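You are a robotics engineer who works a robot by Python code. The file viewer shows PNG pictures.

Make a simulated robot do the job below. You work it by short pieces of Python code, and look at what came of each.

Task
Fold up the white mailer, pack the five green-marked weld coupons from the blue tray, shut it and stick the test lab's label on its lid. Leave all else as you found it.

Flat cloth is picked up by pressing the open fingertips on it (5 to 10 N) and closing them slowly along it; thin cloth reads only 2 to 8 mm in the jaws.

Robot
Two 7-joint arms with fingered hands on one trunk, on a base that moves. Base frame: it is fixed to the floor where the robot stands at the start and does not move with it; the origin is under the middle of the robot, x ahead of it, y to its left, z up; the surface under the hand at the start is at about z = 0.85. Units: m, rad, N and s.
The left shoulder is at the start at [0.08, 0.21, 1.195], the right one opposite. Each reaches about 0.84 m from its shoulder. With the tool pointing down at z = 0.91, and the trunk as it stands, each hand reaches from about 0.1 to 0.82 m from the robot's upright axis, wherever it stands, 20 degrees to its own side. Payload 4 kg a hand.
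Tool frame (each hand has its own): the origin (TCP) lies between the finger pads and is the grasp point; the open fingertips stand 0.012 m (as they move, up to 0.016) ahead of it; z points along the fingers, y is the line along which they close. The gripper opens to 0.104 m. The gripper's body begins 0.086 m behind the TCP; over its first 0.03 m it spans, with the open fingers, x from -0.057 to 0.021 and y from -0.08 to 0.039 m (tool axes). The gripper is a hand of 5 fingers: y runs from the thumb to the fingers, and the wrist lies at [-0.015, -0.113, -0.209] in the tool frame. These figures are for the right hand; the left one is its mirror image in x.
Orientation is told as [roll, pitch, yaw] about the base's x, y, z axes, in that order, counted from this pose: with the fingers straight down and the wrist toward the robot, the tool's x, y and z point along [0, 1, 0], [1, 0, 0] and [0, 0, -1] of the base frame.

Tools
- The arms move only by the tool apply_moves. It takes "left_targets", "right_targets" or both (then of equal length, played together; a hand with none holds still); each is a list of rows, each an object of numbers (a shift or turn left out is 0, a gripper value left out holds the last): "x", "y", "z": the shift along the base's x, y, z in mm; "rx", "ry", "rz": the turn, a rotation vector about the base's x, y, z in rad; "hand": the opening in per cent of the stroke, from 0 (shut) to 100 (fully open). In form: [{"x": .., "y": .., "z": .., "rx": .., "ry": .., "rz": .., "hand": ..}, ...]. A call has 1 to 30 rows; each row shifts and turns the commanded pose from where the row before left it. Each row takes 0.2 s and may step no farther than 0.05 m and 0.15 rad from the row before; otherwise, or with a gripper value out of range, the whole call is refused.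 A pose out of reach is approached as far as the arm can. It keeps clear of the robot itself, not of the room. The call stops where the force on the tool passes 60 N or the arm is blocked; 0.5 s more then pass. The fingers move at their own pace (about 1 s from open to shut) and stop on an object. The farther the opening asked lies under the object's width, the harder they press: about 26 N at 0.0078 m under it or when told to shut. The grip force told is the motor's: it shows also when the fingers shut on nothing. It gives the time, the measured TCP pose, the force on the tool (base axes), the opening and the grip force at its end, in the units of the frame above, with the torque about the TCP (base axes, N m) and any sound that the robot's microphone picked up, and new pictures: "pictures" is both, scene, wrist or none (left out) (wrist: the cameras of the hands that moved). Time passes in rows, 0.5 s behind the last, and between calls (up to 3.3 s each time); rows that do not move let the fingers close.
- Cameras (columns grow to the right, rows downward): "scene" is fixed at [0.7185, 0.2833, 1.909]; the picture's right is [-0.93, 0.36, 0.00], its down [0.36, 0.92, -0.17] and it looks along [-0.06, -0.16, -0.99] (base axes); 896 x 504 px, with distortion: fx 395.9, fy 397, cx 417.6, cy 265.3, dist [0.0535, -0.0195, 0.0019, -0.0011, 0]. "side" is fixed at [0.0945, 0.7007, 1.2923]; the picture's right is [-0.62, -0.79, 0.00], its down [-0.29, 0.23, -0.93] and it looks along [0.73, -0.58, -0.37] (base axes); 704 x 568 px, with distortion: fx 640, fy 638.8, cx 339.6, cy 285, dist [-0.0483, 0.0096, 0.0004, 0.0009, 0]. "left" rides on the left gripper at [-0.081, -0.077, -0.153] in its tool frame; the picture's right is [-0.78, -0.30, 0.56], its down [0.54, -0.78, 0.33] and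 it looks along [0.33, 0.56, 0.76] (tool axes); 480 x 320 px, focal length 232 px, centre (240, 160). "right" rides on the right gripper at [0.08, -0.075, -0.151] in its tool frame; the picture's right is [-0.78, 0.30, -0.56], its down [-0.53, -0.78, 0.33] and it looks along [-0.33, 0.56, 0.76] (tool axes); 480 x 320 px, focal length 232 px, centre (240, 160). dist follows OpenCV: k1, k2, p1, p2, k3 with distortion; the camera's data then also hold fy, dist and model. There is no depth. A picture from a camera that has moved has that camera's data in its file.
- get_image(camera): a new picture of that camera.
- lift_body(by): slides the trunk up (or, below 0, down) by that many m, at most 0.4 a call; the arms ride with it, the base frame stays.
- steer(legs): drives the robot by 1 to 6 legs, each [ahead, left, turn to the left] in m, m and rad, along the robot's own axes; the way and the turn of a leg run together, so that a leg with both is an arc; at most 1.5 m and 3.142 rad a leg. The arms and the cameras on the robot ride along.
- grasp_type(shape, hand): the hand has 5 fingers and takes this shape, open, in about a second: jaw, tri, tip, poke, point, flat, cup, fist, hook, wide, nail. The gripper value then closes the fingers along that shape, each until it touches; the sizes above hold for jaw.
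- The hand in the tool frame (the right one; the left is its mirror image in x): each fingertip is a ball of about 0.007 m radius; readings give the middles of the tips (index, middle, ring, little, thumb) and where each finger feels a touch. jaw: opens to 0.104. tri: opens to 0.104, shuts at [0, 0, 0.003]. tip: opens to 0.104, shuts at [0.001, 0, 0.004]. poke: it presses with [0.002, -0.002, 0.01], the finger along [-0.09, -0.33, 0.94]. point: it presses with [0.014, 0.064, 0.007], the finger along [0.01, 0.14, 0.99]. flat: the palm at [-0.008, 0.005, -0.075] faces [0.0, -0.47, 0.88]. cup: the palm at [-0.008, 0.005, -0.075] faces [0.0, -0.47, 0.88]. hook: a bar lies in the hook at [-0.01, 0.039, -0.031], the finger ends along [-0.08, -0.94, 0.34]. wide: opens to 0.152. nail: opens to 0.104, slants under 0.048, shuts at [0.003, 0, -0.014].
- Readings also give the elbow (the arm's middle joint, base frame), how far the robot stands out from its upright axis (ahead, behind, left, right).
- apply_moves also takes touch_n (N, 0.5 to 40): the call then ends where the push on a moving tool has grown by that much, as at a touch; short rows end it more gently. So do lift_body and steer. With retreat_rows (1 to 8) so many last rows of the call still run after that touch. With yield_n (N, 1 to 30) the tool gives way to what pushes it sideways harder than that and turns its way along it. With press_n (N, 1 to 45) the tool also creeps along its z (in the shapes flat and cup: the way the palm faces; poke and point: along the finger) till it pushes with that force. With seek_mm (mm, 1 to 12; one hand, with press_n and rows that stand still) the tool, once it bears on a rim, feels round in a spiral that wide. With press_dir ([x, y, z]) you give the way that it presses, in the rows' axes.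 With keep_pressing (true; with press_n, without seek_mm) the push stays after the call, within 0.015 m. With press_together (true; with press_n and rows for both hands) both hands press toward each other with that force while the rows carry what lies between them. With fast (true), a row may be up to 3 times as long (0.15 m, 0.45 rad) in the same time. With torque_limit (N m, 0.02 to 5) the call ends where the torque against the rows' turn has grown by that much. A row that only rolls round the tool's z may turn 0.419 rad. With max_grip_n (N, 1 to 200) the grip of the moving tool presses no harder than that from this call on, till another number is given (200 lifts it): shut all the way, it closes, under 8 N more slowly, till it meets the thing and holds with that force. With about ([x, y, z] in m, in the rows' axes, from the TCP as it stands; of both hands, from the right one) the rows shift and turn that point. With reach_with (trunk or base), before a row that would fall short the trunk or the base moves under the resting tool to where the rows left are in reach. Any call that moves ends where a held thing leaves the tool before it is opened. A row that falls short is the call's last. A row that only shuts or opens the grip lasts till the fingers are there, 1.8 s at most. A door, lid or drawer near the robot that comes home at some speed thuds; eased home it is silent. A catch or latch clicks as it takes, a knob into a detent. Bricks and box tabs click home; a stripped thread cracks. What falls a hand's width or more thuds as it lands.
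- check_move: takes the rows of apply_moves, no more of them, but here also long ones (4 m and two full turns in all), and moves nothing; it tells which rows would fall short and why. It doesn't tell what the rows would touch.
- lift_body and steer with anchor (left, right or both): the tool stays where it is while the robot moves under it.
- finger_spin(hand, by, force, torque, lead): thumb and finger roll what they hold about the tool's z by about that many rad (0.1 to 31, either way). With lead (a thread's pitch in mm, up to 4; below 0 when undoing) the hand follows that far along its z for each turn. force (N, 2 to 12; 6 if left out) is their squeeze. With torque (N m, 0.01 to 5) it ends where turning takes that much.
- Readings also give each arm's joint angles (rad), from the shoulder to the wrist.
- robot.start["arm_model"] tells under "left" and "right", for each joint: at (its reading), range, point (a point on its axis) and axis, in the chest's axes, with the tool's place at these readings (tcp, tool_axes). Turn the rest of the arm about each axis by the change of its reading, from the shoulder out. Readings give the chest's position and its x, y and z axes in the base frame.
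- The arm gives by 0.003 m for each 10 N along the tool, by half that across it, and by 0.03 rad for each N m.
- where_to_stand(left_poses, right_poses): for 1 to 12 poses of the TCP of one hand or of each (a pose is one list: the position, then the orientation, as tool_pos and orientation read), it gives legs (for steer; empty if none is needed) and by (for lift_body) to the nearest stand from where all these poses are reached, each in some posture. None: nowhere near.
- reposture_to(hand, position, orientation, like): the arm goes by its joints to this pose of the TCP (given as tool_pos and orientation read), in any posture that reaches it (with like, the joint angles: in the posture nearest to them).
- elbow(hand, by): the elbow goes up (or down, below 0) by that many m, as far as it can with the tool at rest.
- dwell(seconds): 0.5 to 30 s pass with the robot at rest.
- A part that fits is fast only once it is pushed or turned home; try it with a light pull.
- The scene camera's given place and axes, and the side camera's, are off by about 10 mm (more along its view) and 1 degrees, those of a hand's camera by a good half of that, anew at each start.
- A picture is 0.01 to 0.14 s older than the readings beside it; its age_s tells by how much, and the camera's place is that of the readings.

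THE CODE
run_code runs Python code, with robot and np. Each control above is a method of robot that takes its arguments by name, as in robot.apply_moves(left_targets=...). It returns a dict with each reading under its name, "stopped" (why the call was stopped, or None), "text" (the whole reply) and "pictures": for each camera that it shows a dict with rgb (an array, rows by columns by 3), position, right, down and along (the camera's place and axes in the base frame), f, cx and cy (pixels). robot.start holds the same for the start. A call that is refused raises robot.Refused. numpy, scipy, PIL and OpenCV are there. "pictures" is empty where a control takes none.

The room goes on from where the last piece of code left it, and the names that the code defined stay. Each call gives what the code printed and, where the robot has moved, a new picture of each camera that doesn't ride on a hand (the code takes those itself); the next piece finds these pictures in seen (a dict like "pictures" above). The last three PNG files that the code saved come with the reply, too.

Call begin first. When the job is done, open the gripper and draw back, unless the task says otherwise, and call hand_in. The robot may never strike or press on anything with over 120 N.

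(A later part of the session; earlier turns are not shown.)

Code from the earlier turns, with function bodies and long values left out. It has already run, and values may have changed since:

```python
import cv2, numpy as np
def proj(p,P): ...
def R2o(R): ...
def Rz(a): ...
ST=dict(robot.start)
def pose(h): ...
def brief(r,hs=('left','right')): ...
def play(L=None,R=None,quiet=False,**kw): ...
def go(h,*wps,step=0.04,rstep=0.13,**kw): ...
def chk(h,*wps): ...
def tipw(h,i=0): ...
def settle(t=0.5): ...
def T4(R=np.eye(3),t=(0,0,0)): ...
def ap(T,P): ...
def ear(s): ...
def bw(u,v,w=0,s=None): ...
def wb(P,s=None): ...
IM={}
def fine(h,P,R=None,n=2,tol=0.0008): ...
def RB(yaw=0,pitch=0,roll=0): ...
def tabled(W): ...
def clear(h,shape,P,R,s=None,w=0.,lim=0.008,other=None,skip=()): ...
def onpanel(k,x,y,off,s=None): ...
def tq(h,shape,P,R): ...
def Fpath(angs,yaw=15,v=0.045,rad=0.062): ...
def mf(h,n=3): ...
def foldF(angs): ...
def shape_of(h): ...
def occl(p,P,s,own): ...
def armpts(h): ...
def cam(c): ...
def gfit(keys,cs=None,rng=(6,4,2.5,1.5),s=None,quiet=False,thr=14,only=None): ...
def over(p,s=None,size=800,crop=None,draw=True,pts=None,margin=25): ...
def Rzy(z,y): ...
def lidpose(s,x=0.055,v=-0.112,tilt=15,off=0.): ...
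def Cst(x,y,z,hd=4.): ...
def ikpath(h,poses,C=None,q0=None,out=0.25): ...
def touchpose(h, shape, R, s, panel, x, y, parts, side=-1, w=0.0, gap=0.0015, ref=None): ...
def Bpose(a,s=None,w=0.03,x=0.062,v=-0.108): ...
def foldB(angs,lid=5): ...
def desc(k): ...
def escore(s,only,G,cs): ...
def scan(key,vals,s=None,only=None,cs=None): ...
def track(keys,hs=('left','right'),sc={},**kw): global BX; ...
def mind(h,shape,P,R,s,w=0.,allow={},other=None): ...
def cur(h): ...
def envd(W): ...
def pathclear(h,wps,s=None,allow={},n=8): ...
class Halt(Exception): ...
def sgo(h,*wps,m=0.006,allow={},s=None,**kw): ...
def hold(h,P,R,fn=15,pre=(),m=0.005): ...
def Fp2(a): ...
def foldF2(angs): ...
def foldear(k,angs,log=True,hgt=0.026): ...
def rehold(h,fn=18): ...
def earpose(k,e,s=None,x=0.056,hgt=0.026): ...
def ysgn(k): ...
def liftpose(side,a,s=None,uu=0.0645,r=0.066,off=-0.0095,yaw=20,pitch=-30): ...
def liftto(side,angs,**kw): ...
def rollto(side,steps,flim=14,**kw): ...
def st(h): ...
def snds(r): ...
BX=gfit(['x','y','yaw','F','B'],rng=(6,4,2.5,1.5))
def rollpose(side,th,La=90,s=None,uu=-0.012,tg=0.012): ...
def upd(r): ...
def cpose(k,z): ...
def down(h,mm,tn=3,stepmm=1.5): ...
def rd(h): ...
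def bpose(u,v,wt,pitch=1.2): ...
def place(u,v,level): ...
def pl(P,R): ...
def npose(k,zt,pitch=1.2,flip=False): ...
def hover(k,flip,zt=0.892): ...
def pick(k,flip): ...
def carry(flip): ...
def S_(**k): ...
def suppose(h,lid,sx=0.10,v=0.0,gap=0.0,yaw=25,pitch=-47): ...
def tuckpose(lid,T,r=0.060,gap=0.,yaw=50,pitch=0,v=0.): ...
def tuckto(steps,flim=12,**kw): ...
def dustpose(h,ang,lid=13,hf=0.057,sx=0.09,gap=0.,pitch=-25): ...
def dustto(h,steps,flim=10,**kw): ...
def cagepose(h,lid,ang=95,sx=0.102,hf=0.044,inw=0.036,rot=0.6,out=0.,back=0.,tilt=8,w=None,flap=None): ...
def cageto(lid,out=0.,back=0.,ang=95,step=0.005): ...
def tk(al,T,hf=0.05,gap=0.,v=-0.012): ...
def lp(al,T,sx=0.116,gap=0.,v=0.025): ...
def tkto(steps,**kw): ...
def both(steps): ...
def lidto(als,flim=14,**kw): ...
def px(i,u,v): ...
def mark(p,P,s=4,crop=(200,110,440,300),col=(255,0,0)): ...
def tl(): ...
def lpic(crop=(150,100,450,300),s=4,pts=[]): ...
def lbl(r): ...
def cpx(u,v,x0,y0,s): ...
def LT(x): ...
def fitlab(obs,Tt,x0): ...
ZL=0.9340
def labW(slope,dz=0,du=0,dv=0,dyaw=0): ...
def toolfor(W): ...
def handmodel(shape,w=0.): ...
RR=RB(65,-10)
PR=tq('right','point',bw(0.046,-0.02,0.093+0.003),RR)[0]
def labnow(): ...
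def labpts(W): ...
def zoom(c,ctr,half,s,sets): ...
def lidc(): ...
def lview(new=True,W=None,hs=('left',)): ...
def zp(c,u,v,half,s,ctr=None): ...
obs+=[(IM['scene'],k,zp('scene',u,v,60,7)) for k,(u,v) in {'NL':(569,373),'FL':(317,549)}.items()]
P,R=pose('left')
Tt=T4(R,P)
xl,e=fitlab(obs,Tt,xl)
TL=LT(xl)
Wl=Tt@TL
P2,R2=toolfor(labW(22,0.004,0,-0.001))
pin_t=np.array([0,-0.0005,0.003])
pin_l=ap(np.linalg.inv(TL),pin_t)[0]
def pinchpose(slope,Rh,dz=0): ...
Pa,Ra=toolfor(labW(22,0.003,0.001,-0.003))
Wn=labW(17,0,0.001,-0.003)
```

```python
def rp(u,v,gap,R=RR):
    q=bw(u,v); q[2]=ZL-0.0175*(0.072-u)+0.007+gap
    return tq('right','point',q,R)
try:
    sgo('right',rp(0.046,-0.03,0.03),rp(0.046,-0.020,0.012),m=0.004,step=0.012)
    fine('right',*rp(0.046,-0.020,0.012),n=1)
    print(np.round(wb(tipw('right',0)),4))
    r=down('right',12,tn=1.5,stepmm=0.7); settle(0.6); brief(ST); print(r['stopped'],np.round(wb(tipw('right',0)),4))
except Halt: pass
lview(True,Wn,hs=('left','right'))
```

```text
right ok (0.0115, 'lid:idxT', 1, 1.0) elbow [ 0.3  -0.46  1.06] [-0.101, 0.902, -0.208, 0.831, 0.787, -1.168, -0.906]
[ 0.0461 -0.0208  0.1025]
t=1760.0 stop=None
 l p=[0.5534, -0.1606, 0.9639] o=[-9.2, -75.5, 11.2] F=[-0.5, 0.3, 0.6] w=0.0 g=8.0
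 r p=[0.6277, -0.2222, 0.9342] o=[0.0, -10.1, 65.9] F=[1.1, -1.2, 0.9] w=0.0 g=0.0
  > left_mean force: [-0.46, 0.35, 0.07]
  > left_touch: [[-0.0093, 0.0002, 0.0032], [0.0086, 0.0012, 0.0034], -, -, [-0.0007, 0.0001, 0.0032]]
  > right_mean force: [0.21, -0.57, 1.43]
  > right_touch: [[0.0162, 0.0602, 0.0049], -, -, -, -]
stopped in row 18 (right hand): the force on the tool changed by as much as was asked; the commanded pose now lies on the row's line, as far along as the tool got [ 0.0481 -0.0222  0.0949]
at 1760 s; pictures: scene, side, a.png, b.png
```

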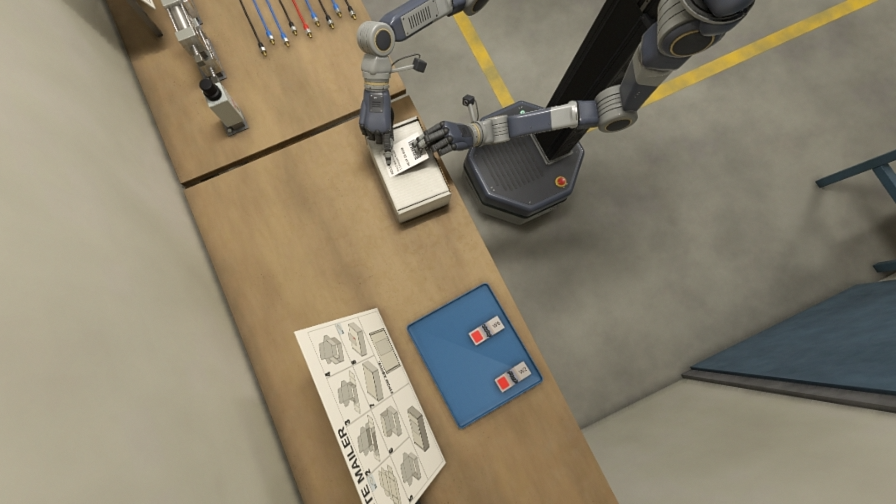

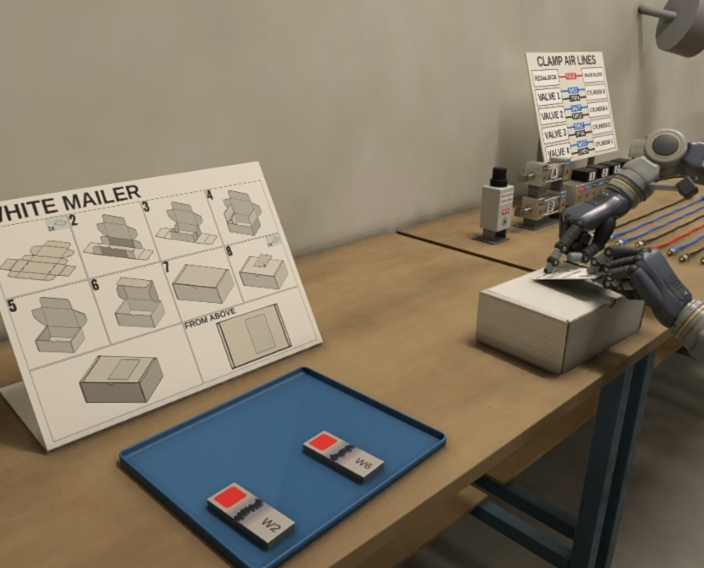

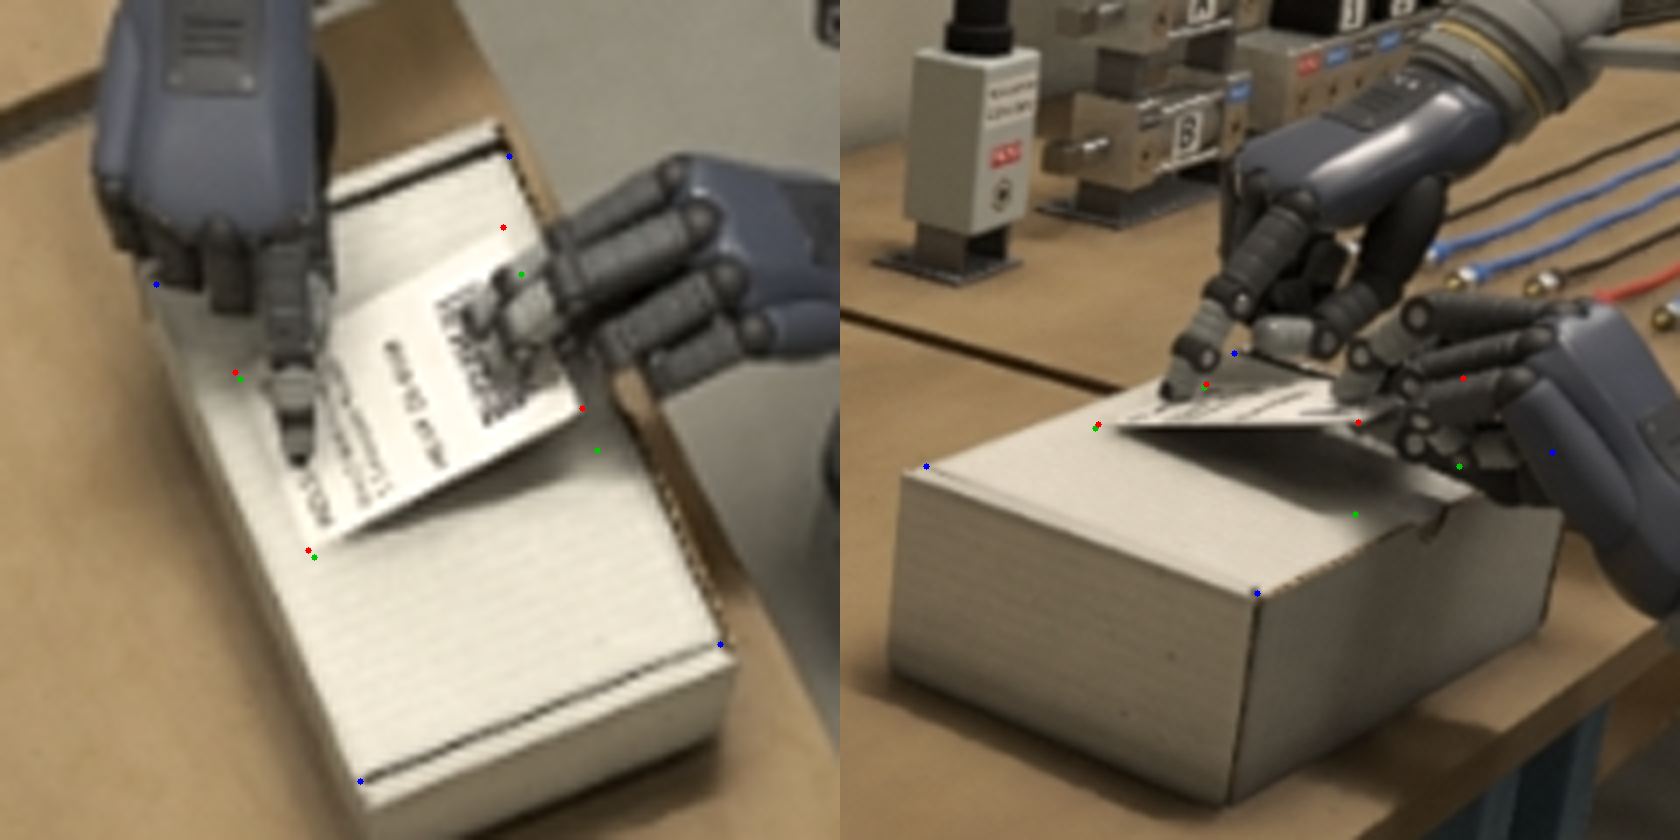

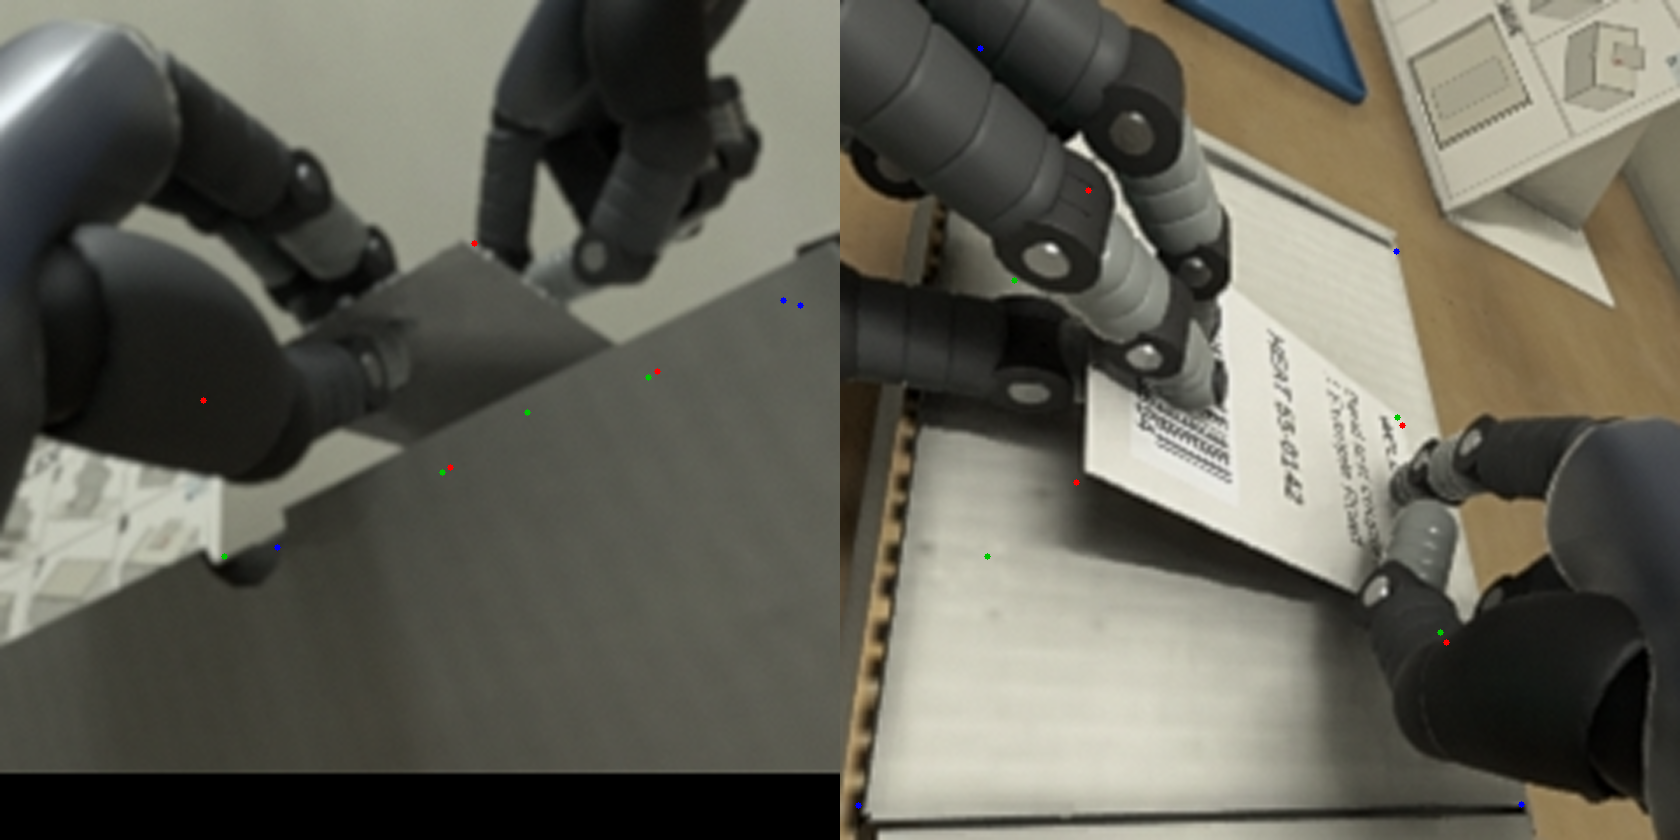

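```python
r=upd(robot.apply_moves(right_targets=[{'x':0.}]*6,press_n=2.5,press_dir=[0,0,-1],keep_pressing=True)); brief(r,['right'])
r=play(L=[{'hand':5.},{'hand':10.},{'hand':10.},{'hand':10.}])
print(r['right_contact_force'],np.round(wb(tipw('right',0)),4),np.round(wb(tipw('left',4)),4))
lview(True,None,hs=('left','right'))
```

```text
t=1761.5 stop=None
 r p=[0.6261, -0.2218, 0.9332] o=[0.1, -10.3, 65.9] F=[-0.6, -0.3, 1.9] w=0.0 g=0.0
  > left_mean force: [-0.23, 0.04, -0.24]
  > left_touch: [[-0.0096, -0.0003, 0.0037], [0.0083, 0.0005, 0.0031], -, -, [-0.0005, -0.0013, 0.0016]]
  > right_mean force: [0.04, -0.17, 1.87]
  > right_still pressing with: 2.5
  > right_touch: [[0.0146, 0.0616, 0.0051], -, -, -, -]
  > right joints allow a turn about the tool's z of: [2.269, -0.524]
t=1763.3 stop=None
 l p=[0.5533, -0.1607, 0.9639] o=[-9.0, -75.6, 11.2] F=[1.0, -0.3, -0.6] w=0.0084 g=0.0
  > left_mean force: [-0.05, 0.12, -0.3]
  > left_touch: [-, -, -, -, [-0.0005, -0.0046, 0.0021]]
  > right_mean force: [0.18, 0.11, 2.23]
  > right_still pressing with: 2.5
  > right_touch: [[0.0156, 0.0597, 0.005], -, -, -, -]
  > left joints allow a turn about the tool's z of: [0.0, -5.411]
[-0.5, 0.8, 2.8] [ 0.0456 -0.0214  0.0944] [-0.0402 -0.0209  0.1016]
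at 1763 s; pictures: scene, side, a.png, b.png
```

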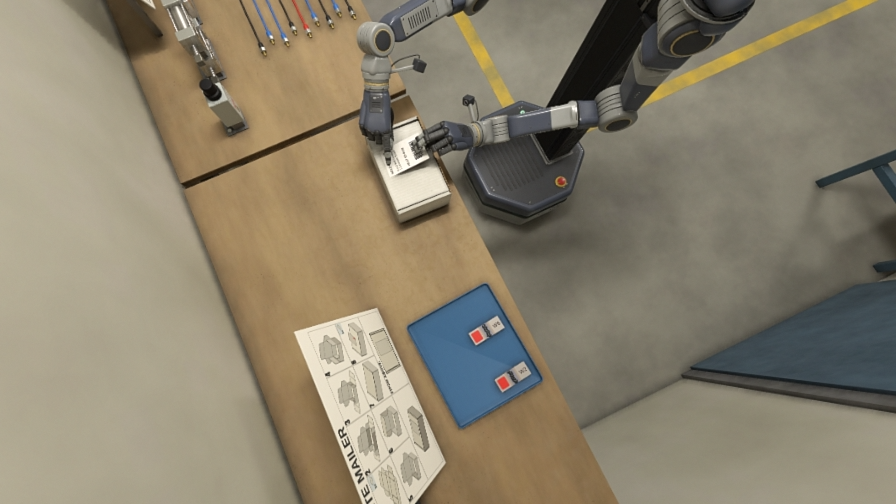

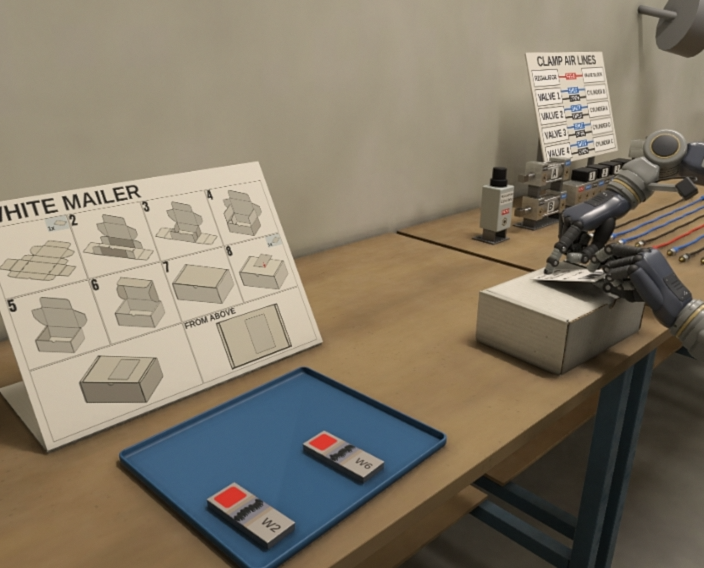

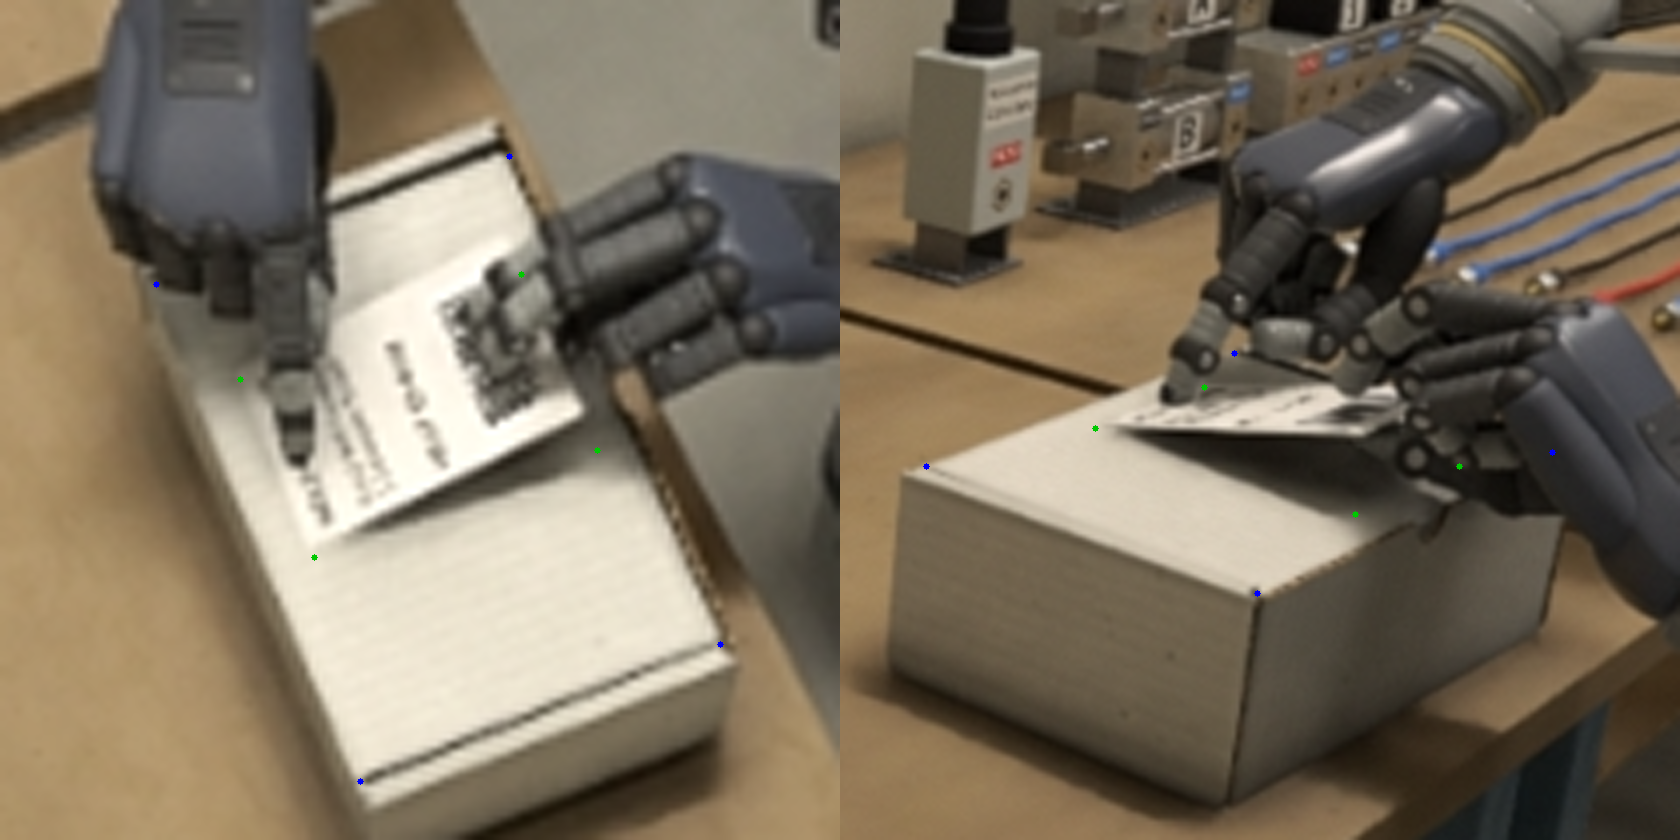

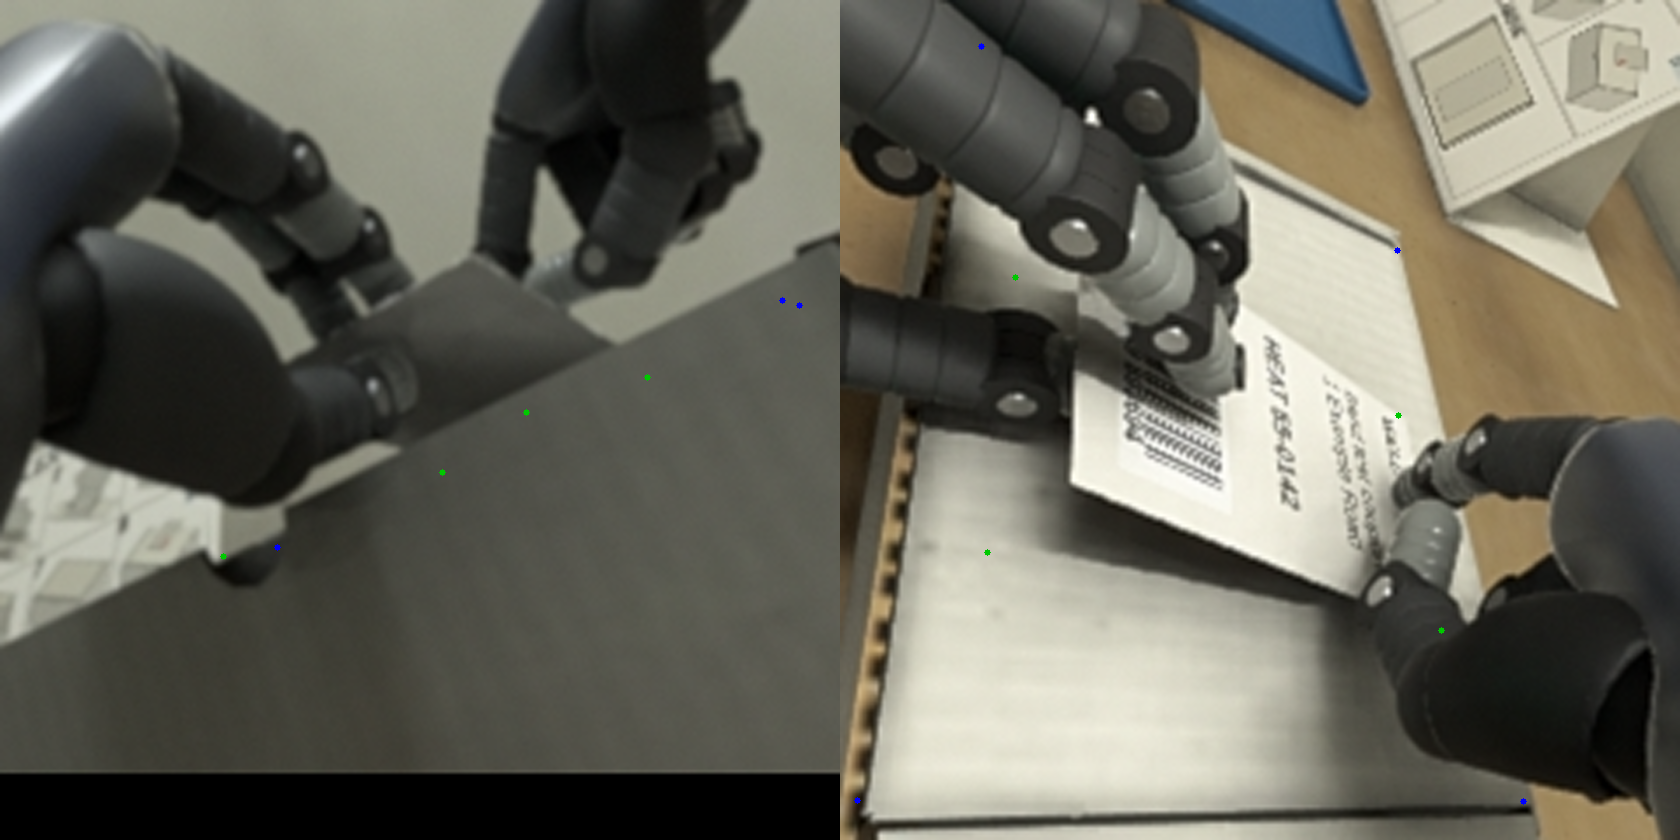

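```python
e=Rz(BX['yaw'])@[1,0,0]
r=play(L=[{'x':float(-1.2*e[0]),'y':float(-1.2*e[1]),'z':-0.25}]*14+[{'x':0.}]*2,touch_n=3)
print(r['right_contact_force'],np.round(wb(tipw('right',0)),4),np.round(wb(tipw('left',4)),4))
if not r['stopped']:
    r=play(L=[{'x':float(-1.2*e[0]),'y':float(-1.2*e[1]),'z':-0.1}]*12+[{'x':0.}]*3,touch_n=3)
    print(r['right_contact_force'],np.round(wb(tipw('right',0)),4),np.round(wb(tipw('left',4)),4))
lview(True,None,hs=('left','right'))
```

```text
t=1767.0 stop=None
 l p=[0.5394, -0.1613, 0.9614] o=[-9.1, -75.6, 11.2] F=[0.5, -0.1, 0.2] w=0.0074 g=0.0
  > left_mean force: [0.33, 0.23, 0.17]
  > right_mean force: [0.12, -0.81, 2.63]
  > right_still pressing with: 2.5
  > right_touch: [[0.0147, 0.0622, 0.0049], -, -, -, -]
  > left joints allow a turn about the tool's z of: [0.175, -5.411]
[1.0, -0.8, 2.3] [ 0.0463 -0.0219  0.0916] [-0.054  -0.0221  0.0996]
t=1770.5 stop=None
 l p=[0.5247, -0.1629, 0.9605] o=[-9.0, -75.6, 11.2] F=[-0.4, 0.8, -0.6] w=0.0107 g=0.0
  > left_mean force: [0.04, -0.02, -0.01]
  > right_mean force: [-0.36, -0.44, 1.01]
  > right_still pressing with: 2.5
  > right_touch: [[0.0135, 0.0622, 0.0055], -, -, -, -]
  > left joints allow a turn about the tool's z of: [0.175, -1.92]
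[0.2, -0.3, 1.1] [ 0.0473 -0.0212  0.0907] [-0.0677 -0.0235  0.0972]
at 1770 s; pictures: scene, side, a.png, b.png
```

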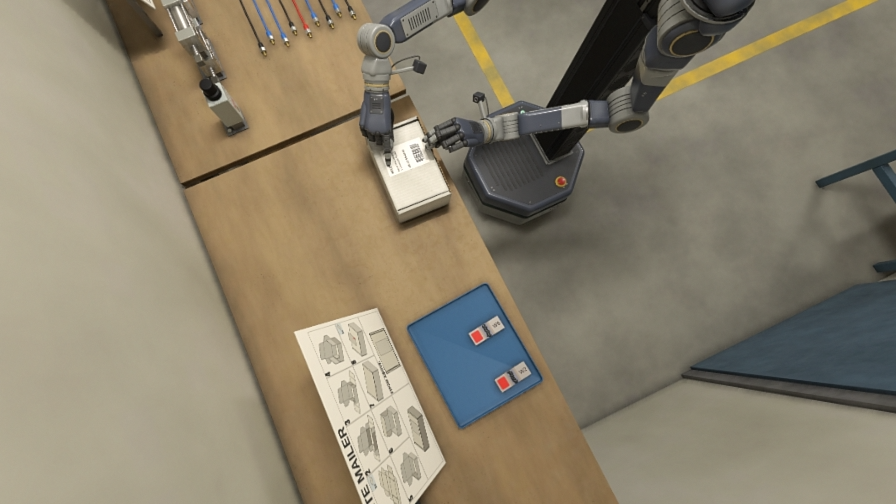

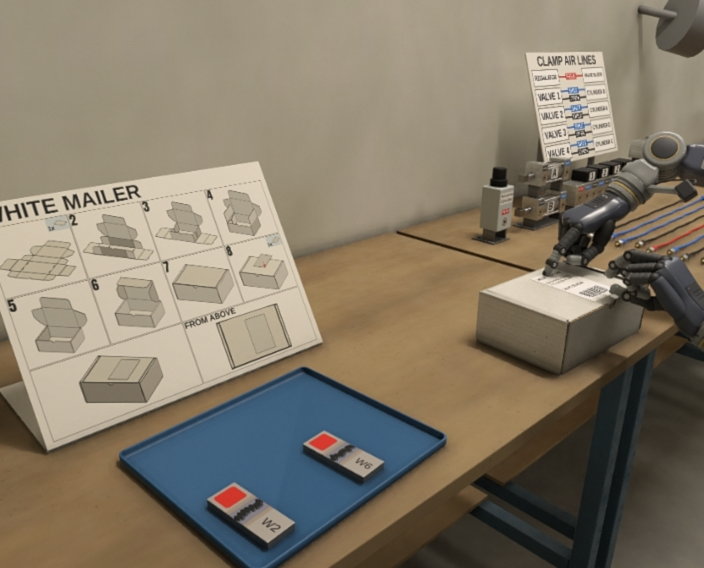

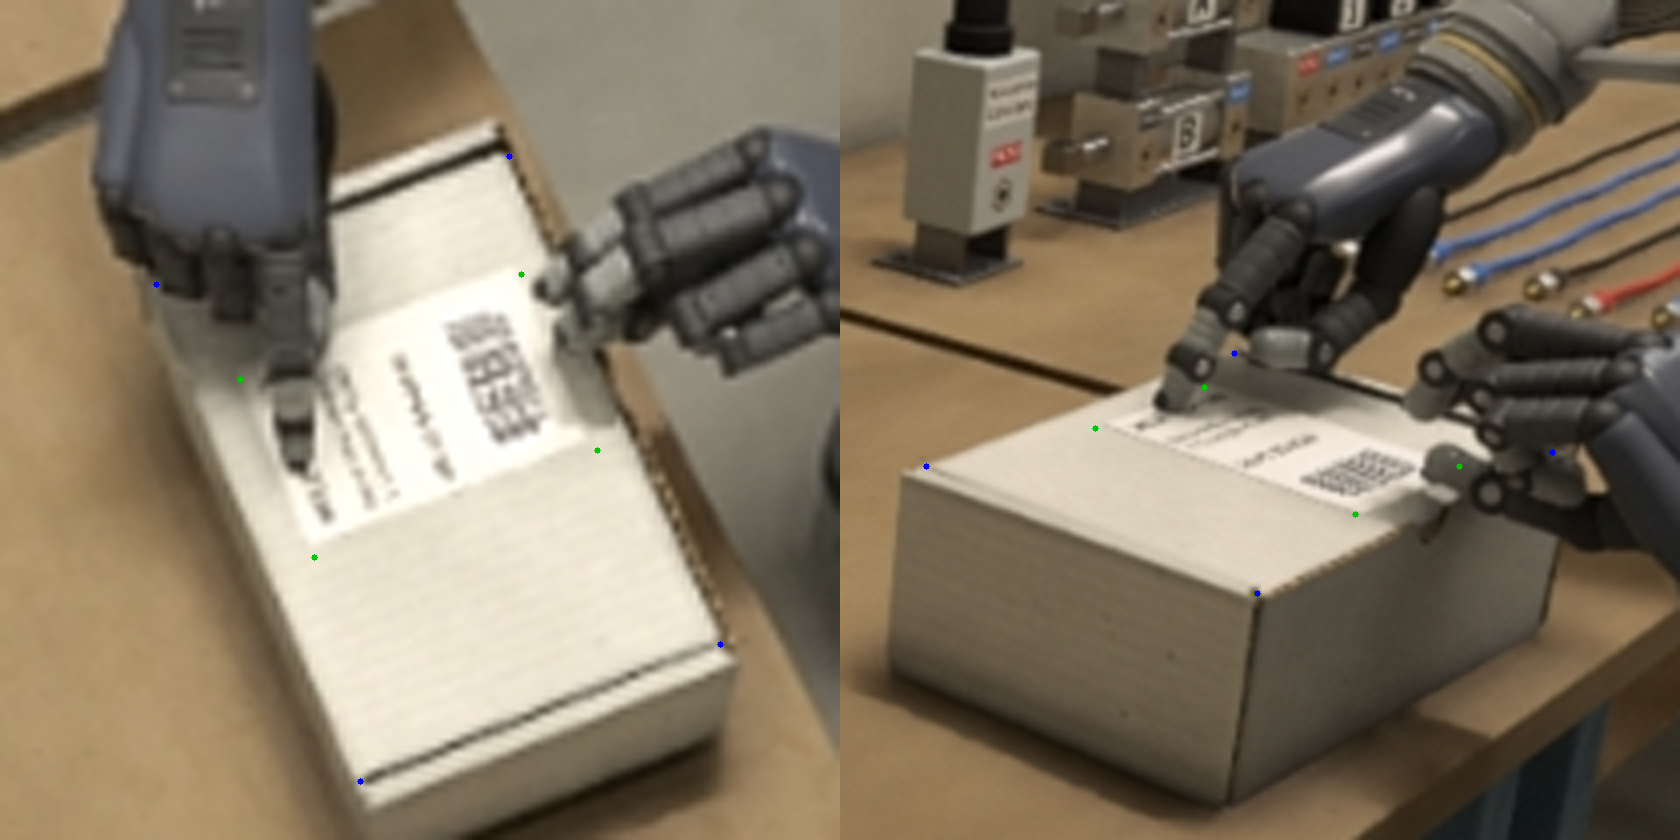

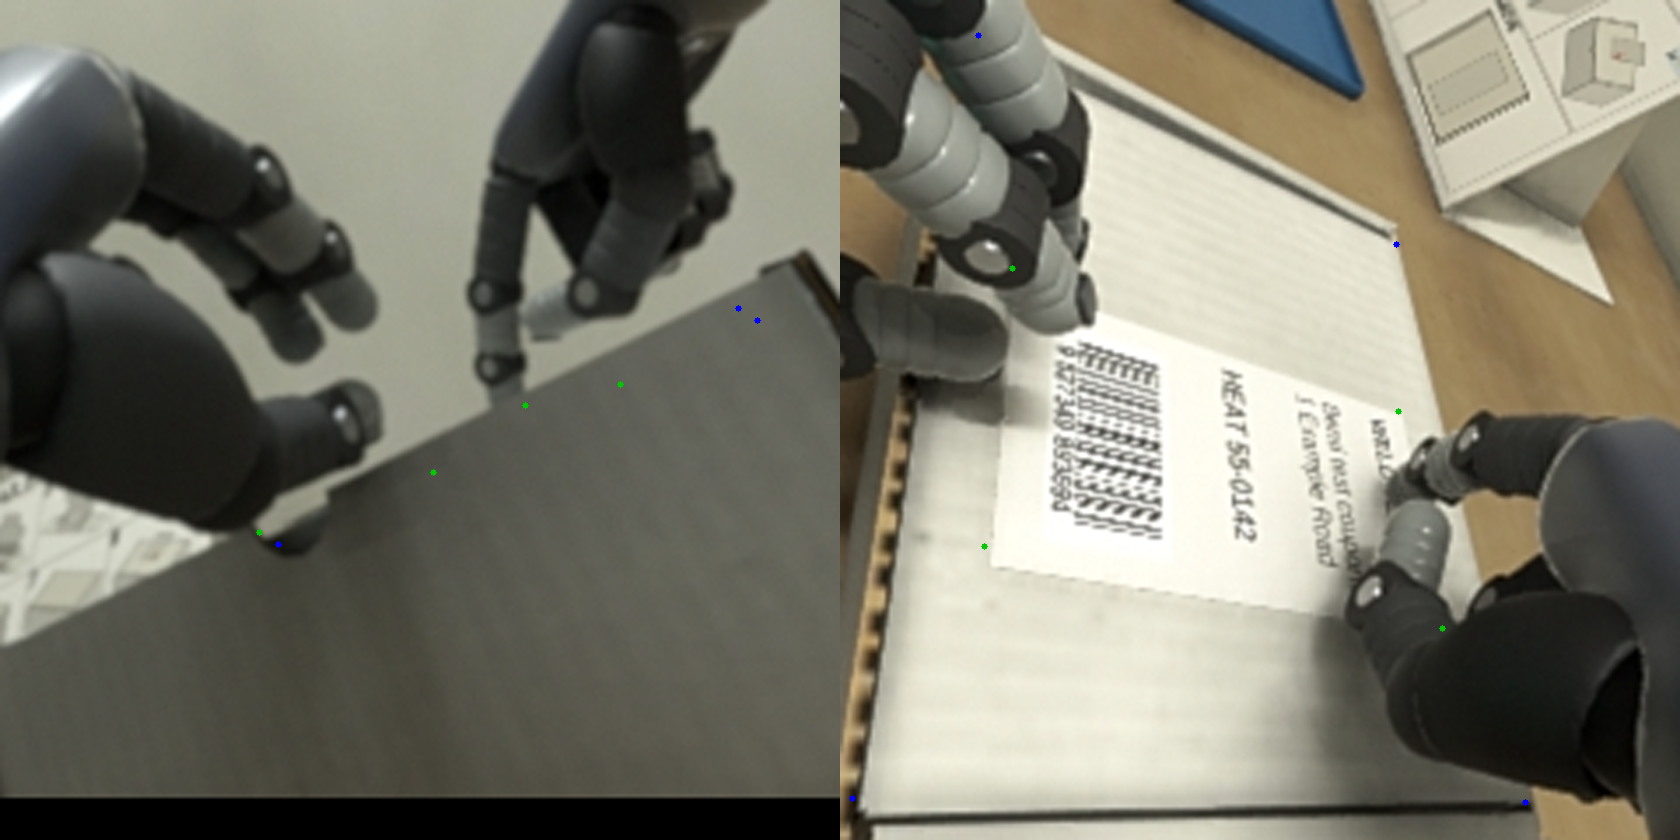

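```python
P,R=pose('left')
try:
    sgo('left',(P+[-0.012,0,0.02],R),([0.50,-0.05,1.06],RB(0,-55)),([0.48,0.06,1.07],RB(-10,-45)),m=0.002,step=0.025)
except Halt: pass
def press(n=6,rows=8):
    r=upd(robot.apply_moves(right_targets=[{'x':0.}]*rows,press_n=n,press_dir=[0,0,-1]))
    print('press',r['stopped'],r['right_mean force'],r['right_contact_force'],np.round(wb(tipw('right',0)),4)); return r
def dab(u,v,n=6):
    P,R=pose('right')
    go('right',(P+[0,0,0.009],R),quiet=True,step=0.005)
    sgo('right',rp(u,v,0.005),m=0.001,step=0.015)
    r=down('right',9,tn=1.5,stepmm=1.0)
    return press(n)
try:
    press(6)
    dab(0.0,-0.022)
except Halt: pass
lview(True,None,hs=('right',))
```

```text
left ok (0.0116, 'F:thumbT', 0, 0.12) elbow [ 0.07 -0.05  0.97] [0.84, 0.159, -0.192, 1.955, -2.075, 1.068, 2.306]
press None [0.31, -0.37, 4.86] [-0.1, -1.3, 5.8] [ 0.0463 -0.0208  0.0887]
right ok (0.0028, 'lid:idxT', 0, 0.12) elbow [ 0.26 -0.47  1.03] [-0.08, 0.726, -0.225, 1.112, 0.738, -1.236, -0.822]
press None [-0.12, -0.1, 4.5] [0.1, -0.7, 6.7] [ 0.0005 -0.0215  0.088 ]
at 1783 s; pictures: scene, side, a.png, b.png
```

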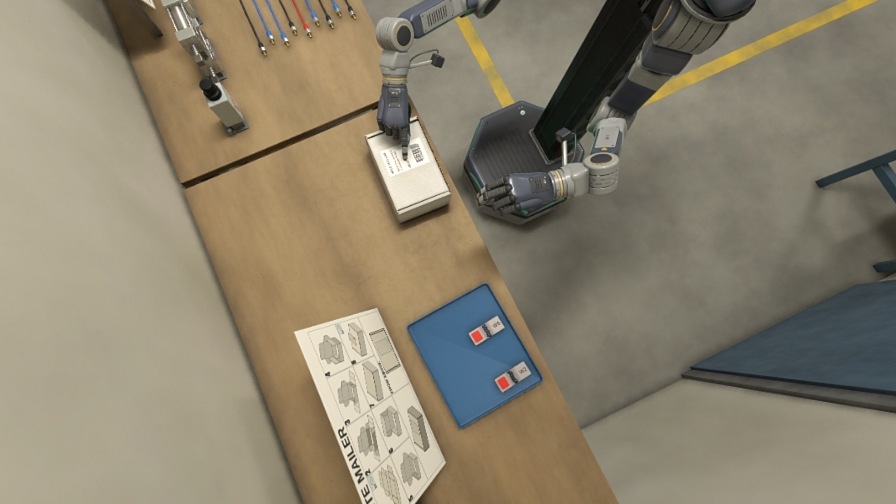

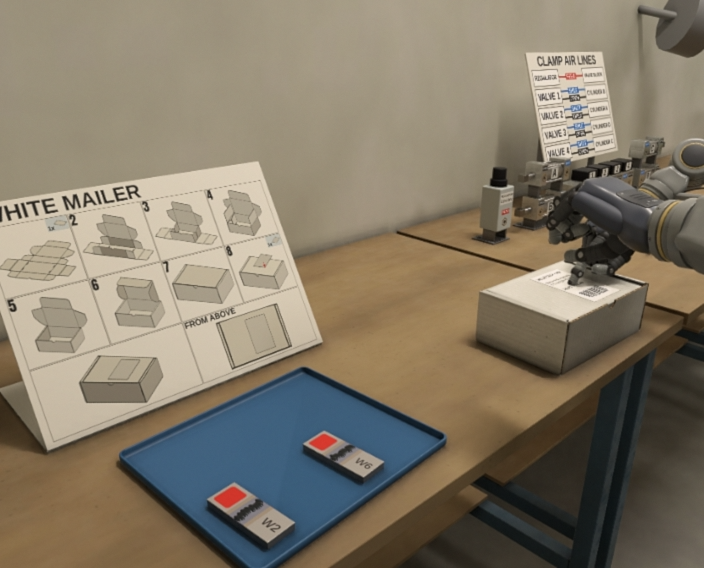

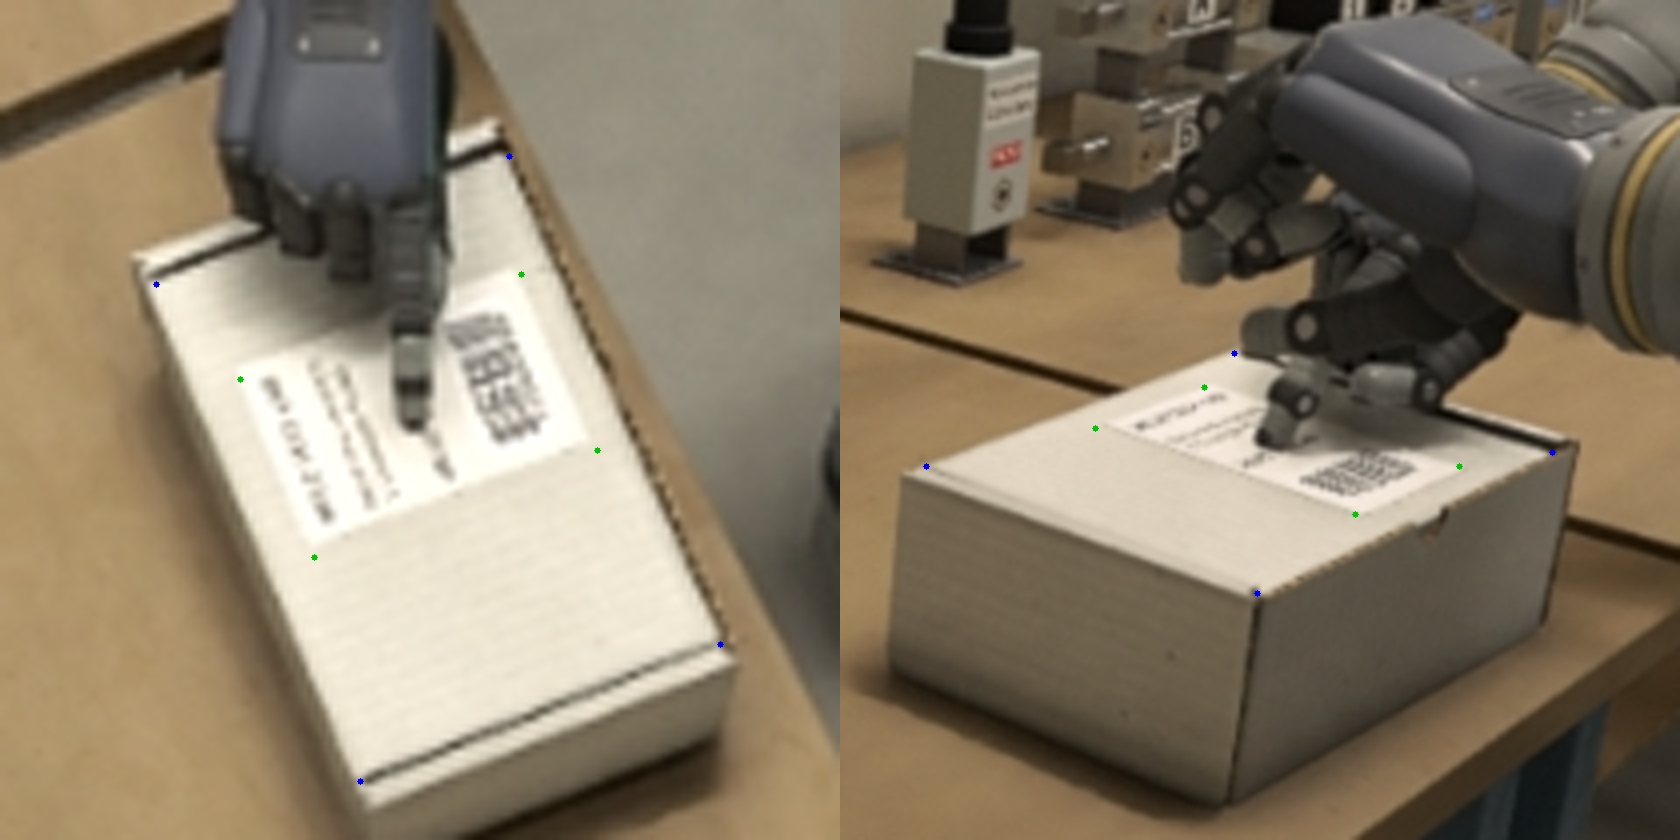

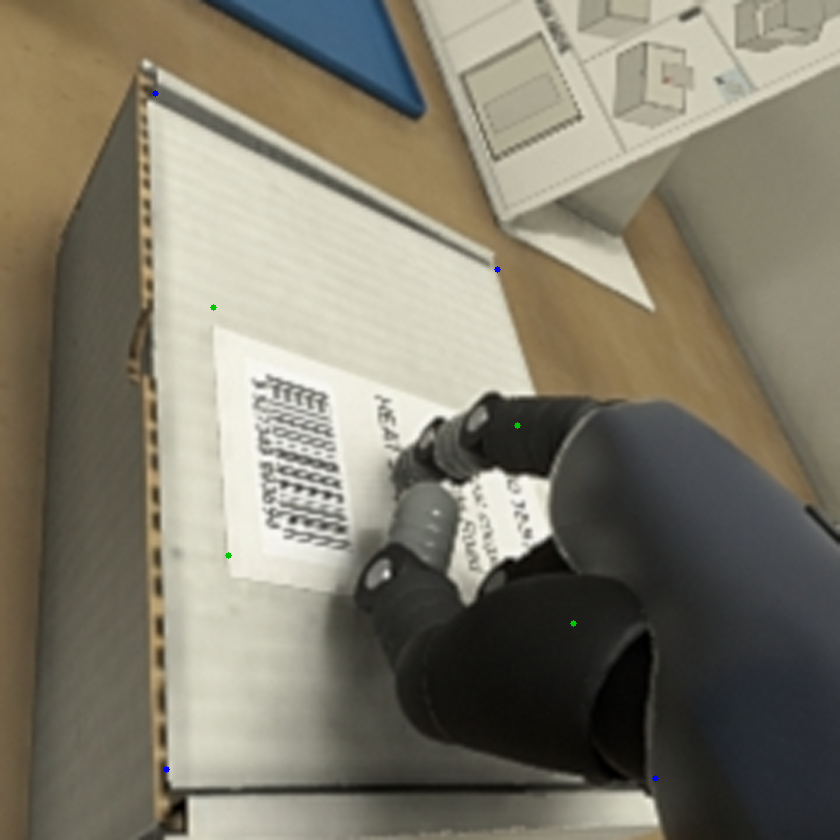

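```python
try:
    press(9,12)
    for u,v in [(-0.044,-0.023),(-0.045,-0.050),(-0.045,0.004),(0.0,0.004),(0.046,0.004),(0.046,-0.050),(0.0,-0.050)]:
        dab(u,v,7)
    P,R=pose('right'); go('right',(P+[0,0,0.012],R),quiet=True,step=0.005)
except Halt: pass
lview(True,None,hs=('right',))
```

```text
press None [-0.46, -0.55, 8.42] [-0.7, 0.6, 8.8] [ 0.0002 -0.0213  0.0882]
NOT MOVED (0.0007, 'lid:idxT', 0, 0.12) every row is in reach
right fingertips at the last pose, as now bent (base frame): [[0.546, -0.167, 0.94], [0.537, -0.245, 0.986], [0.549, -0.255, 0.992], [0.561, -0.26, 0.996], [0.53, -0.195, 0.963]]
at 1786 s; pictures: scene, side, a.png, b.png
```

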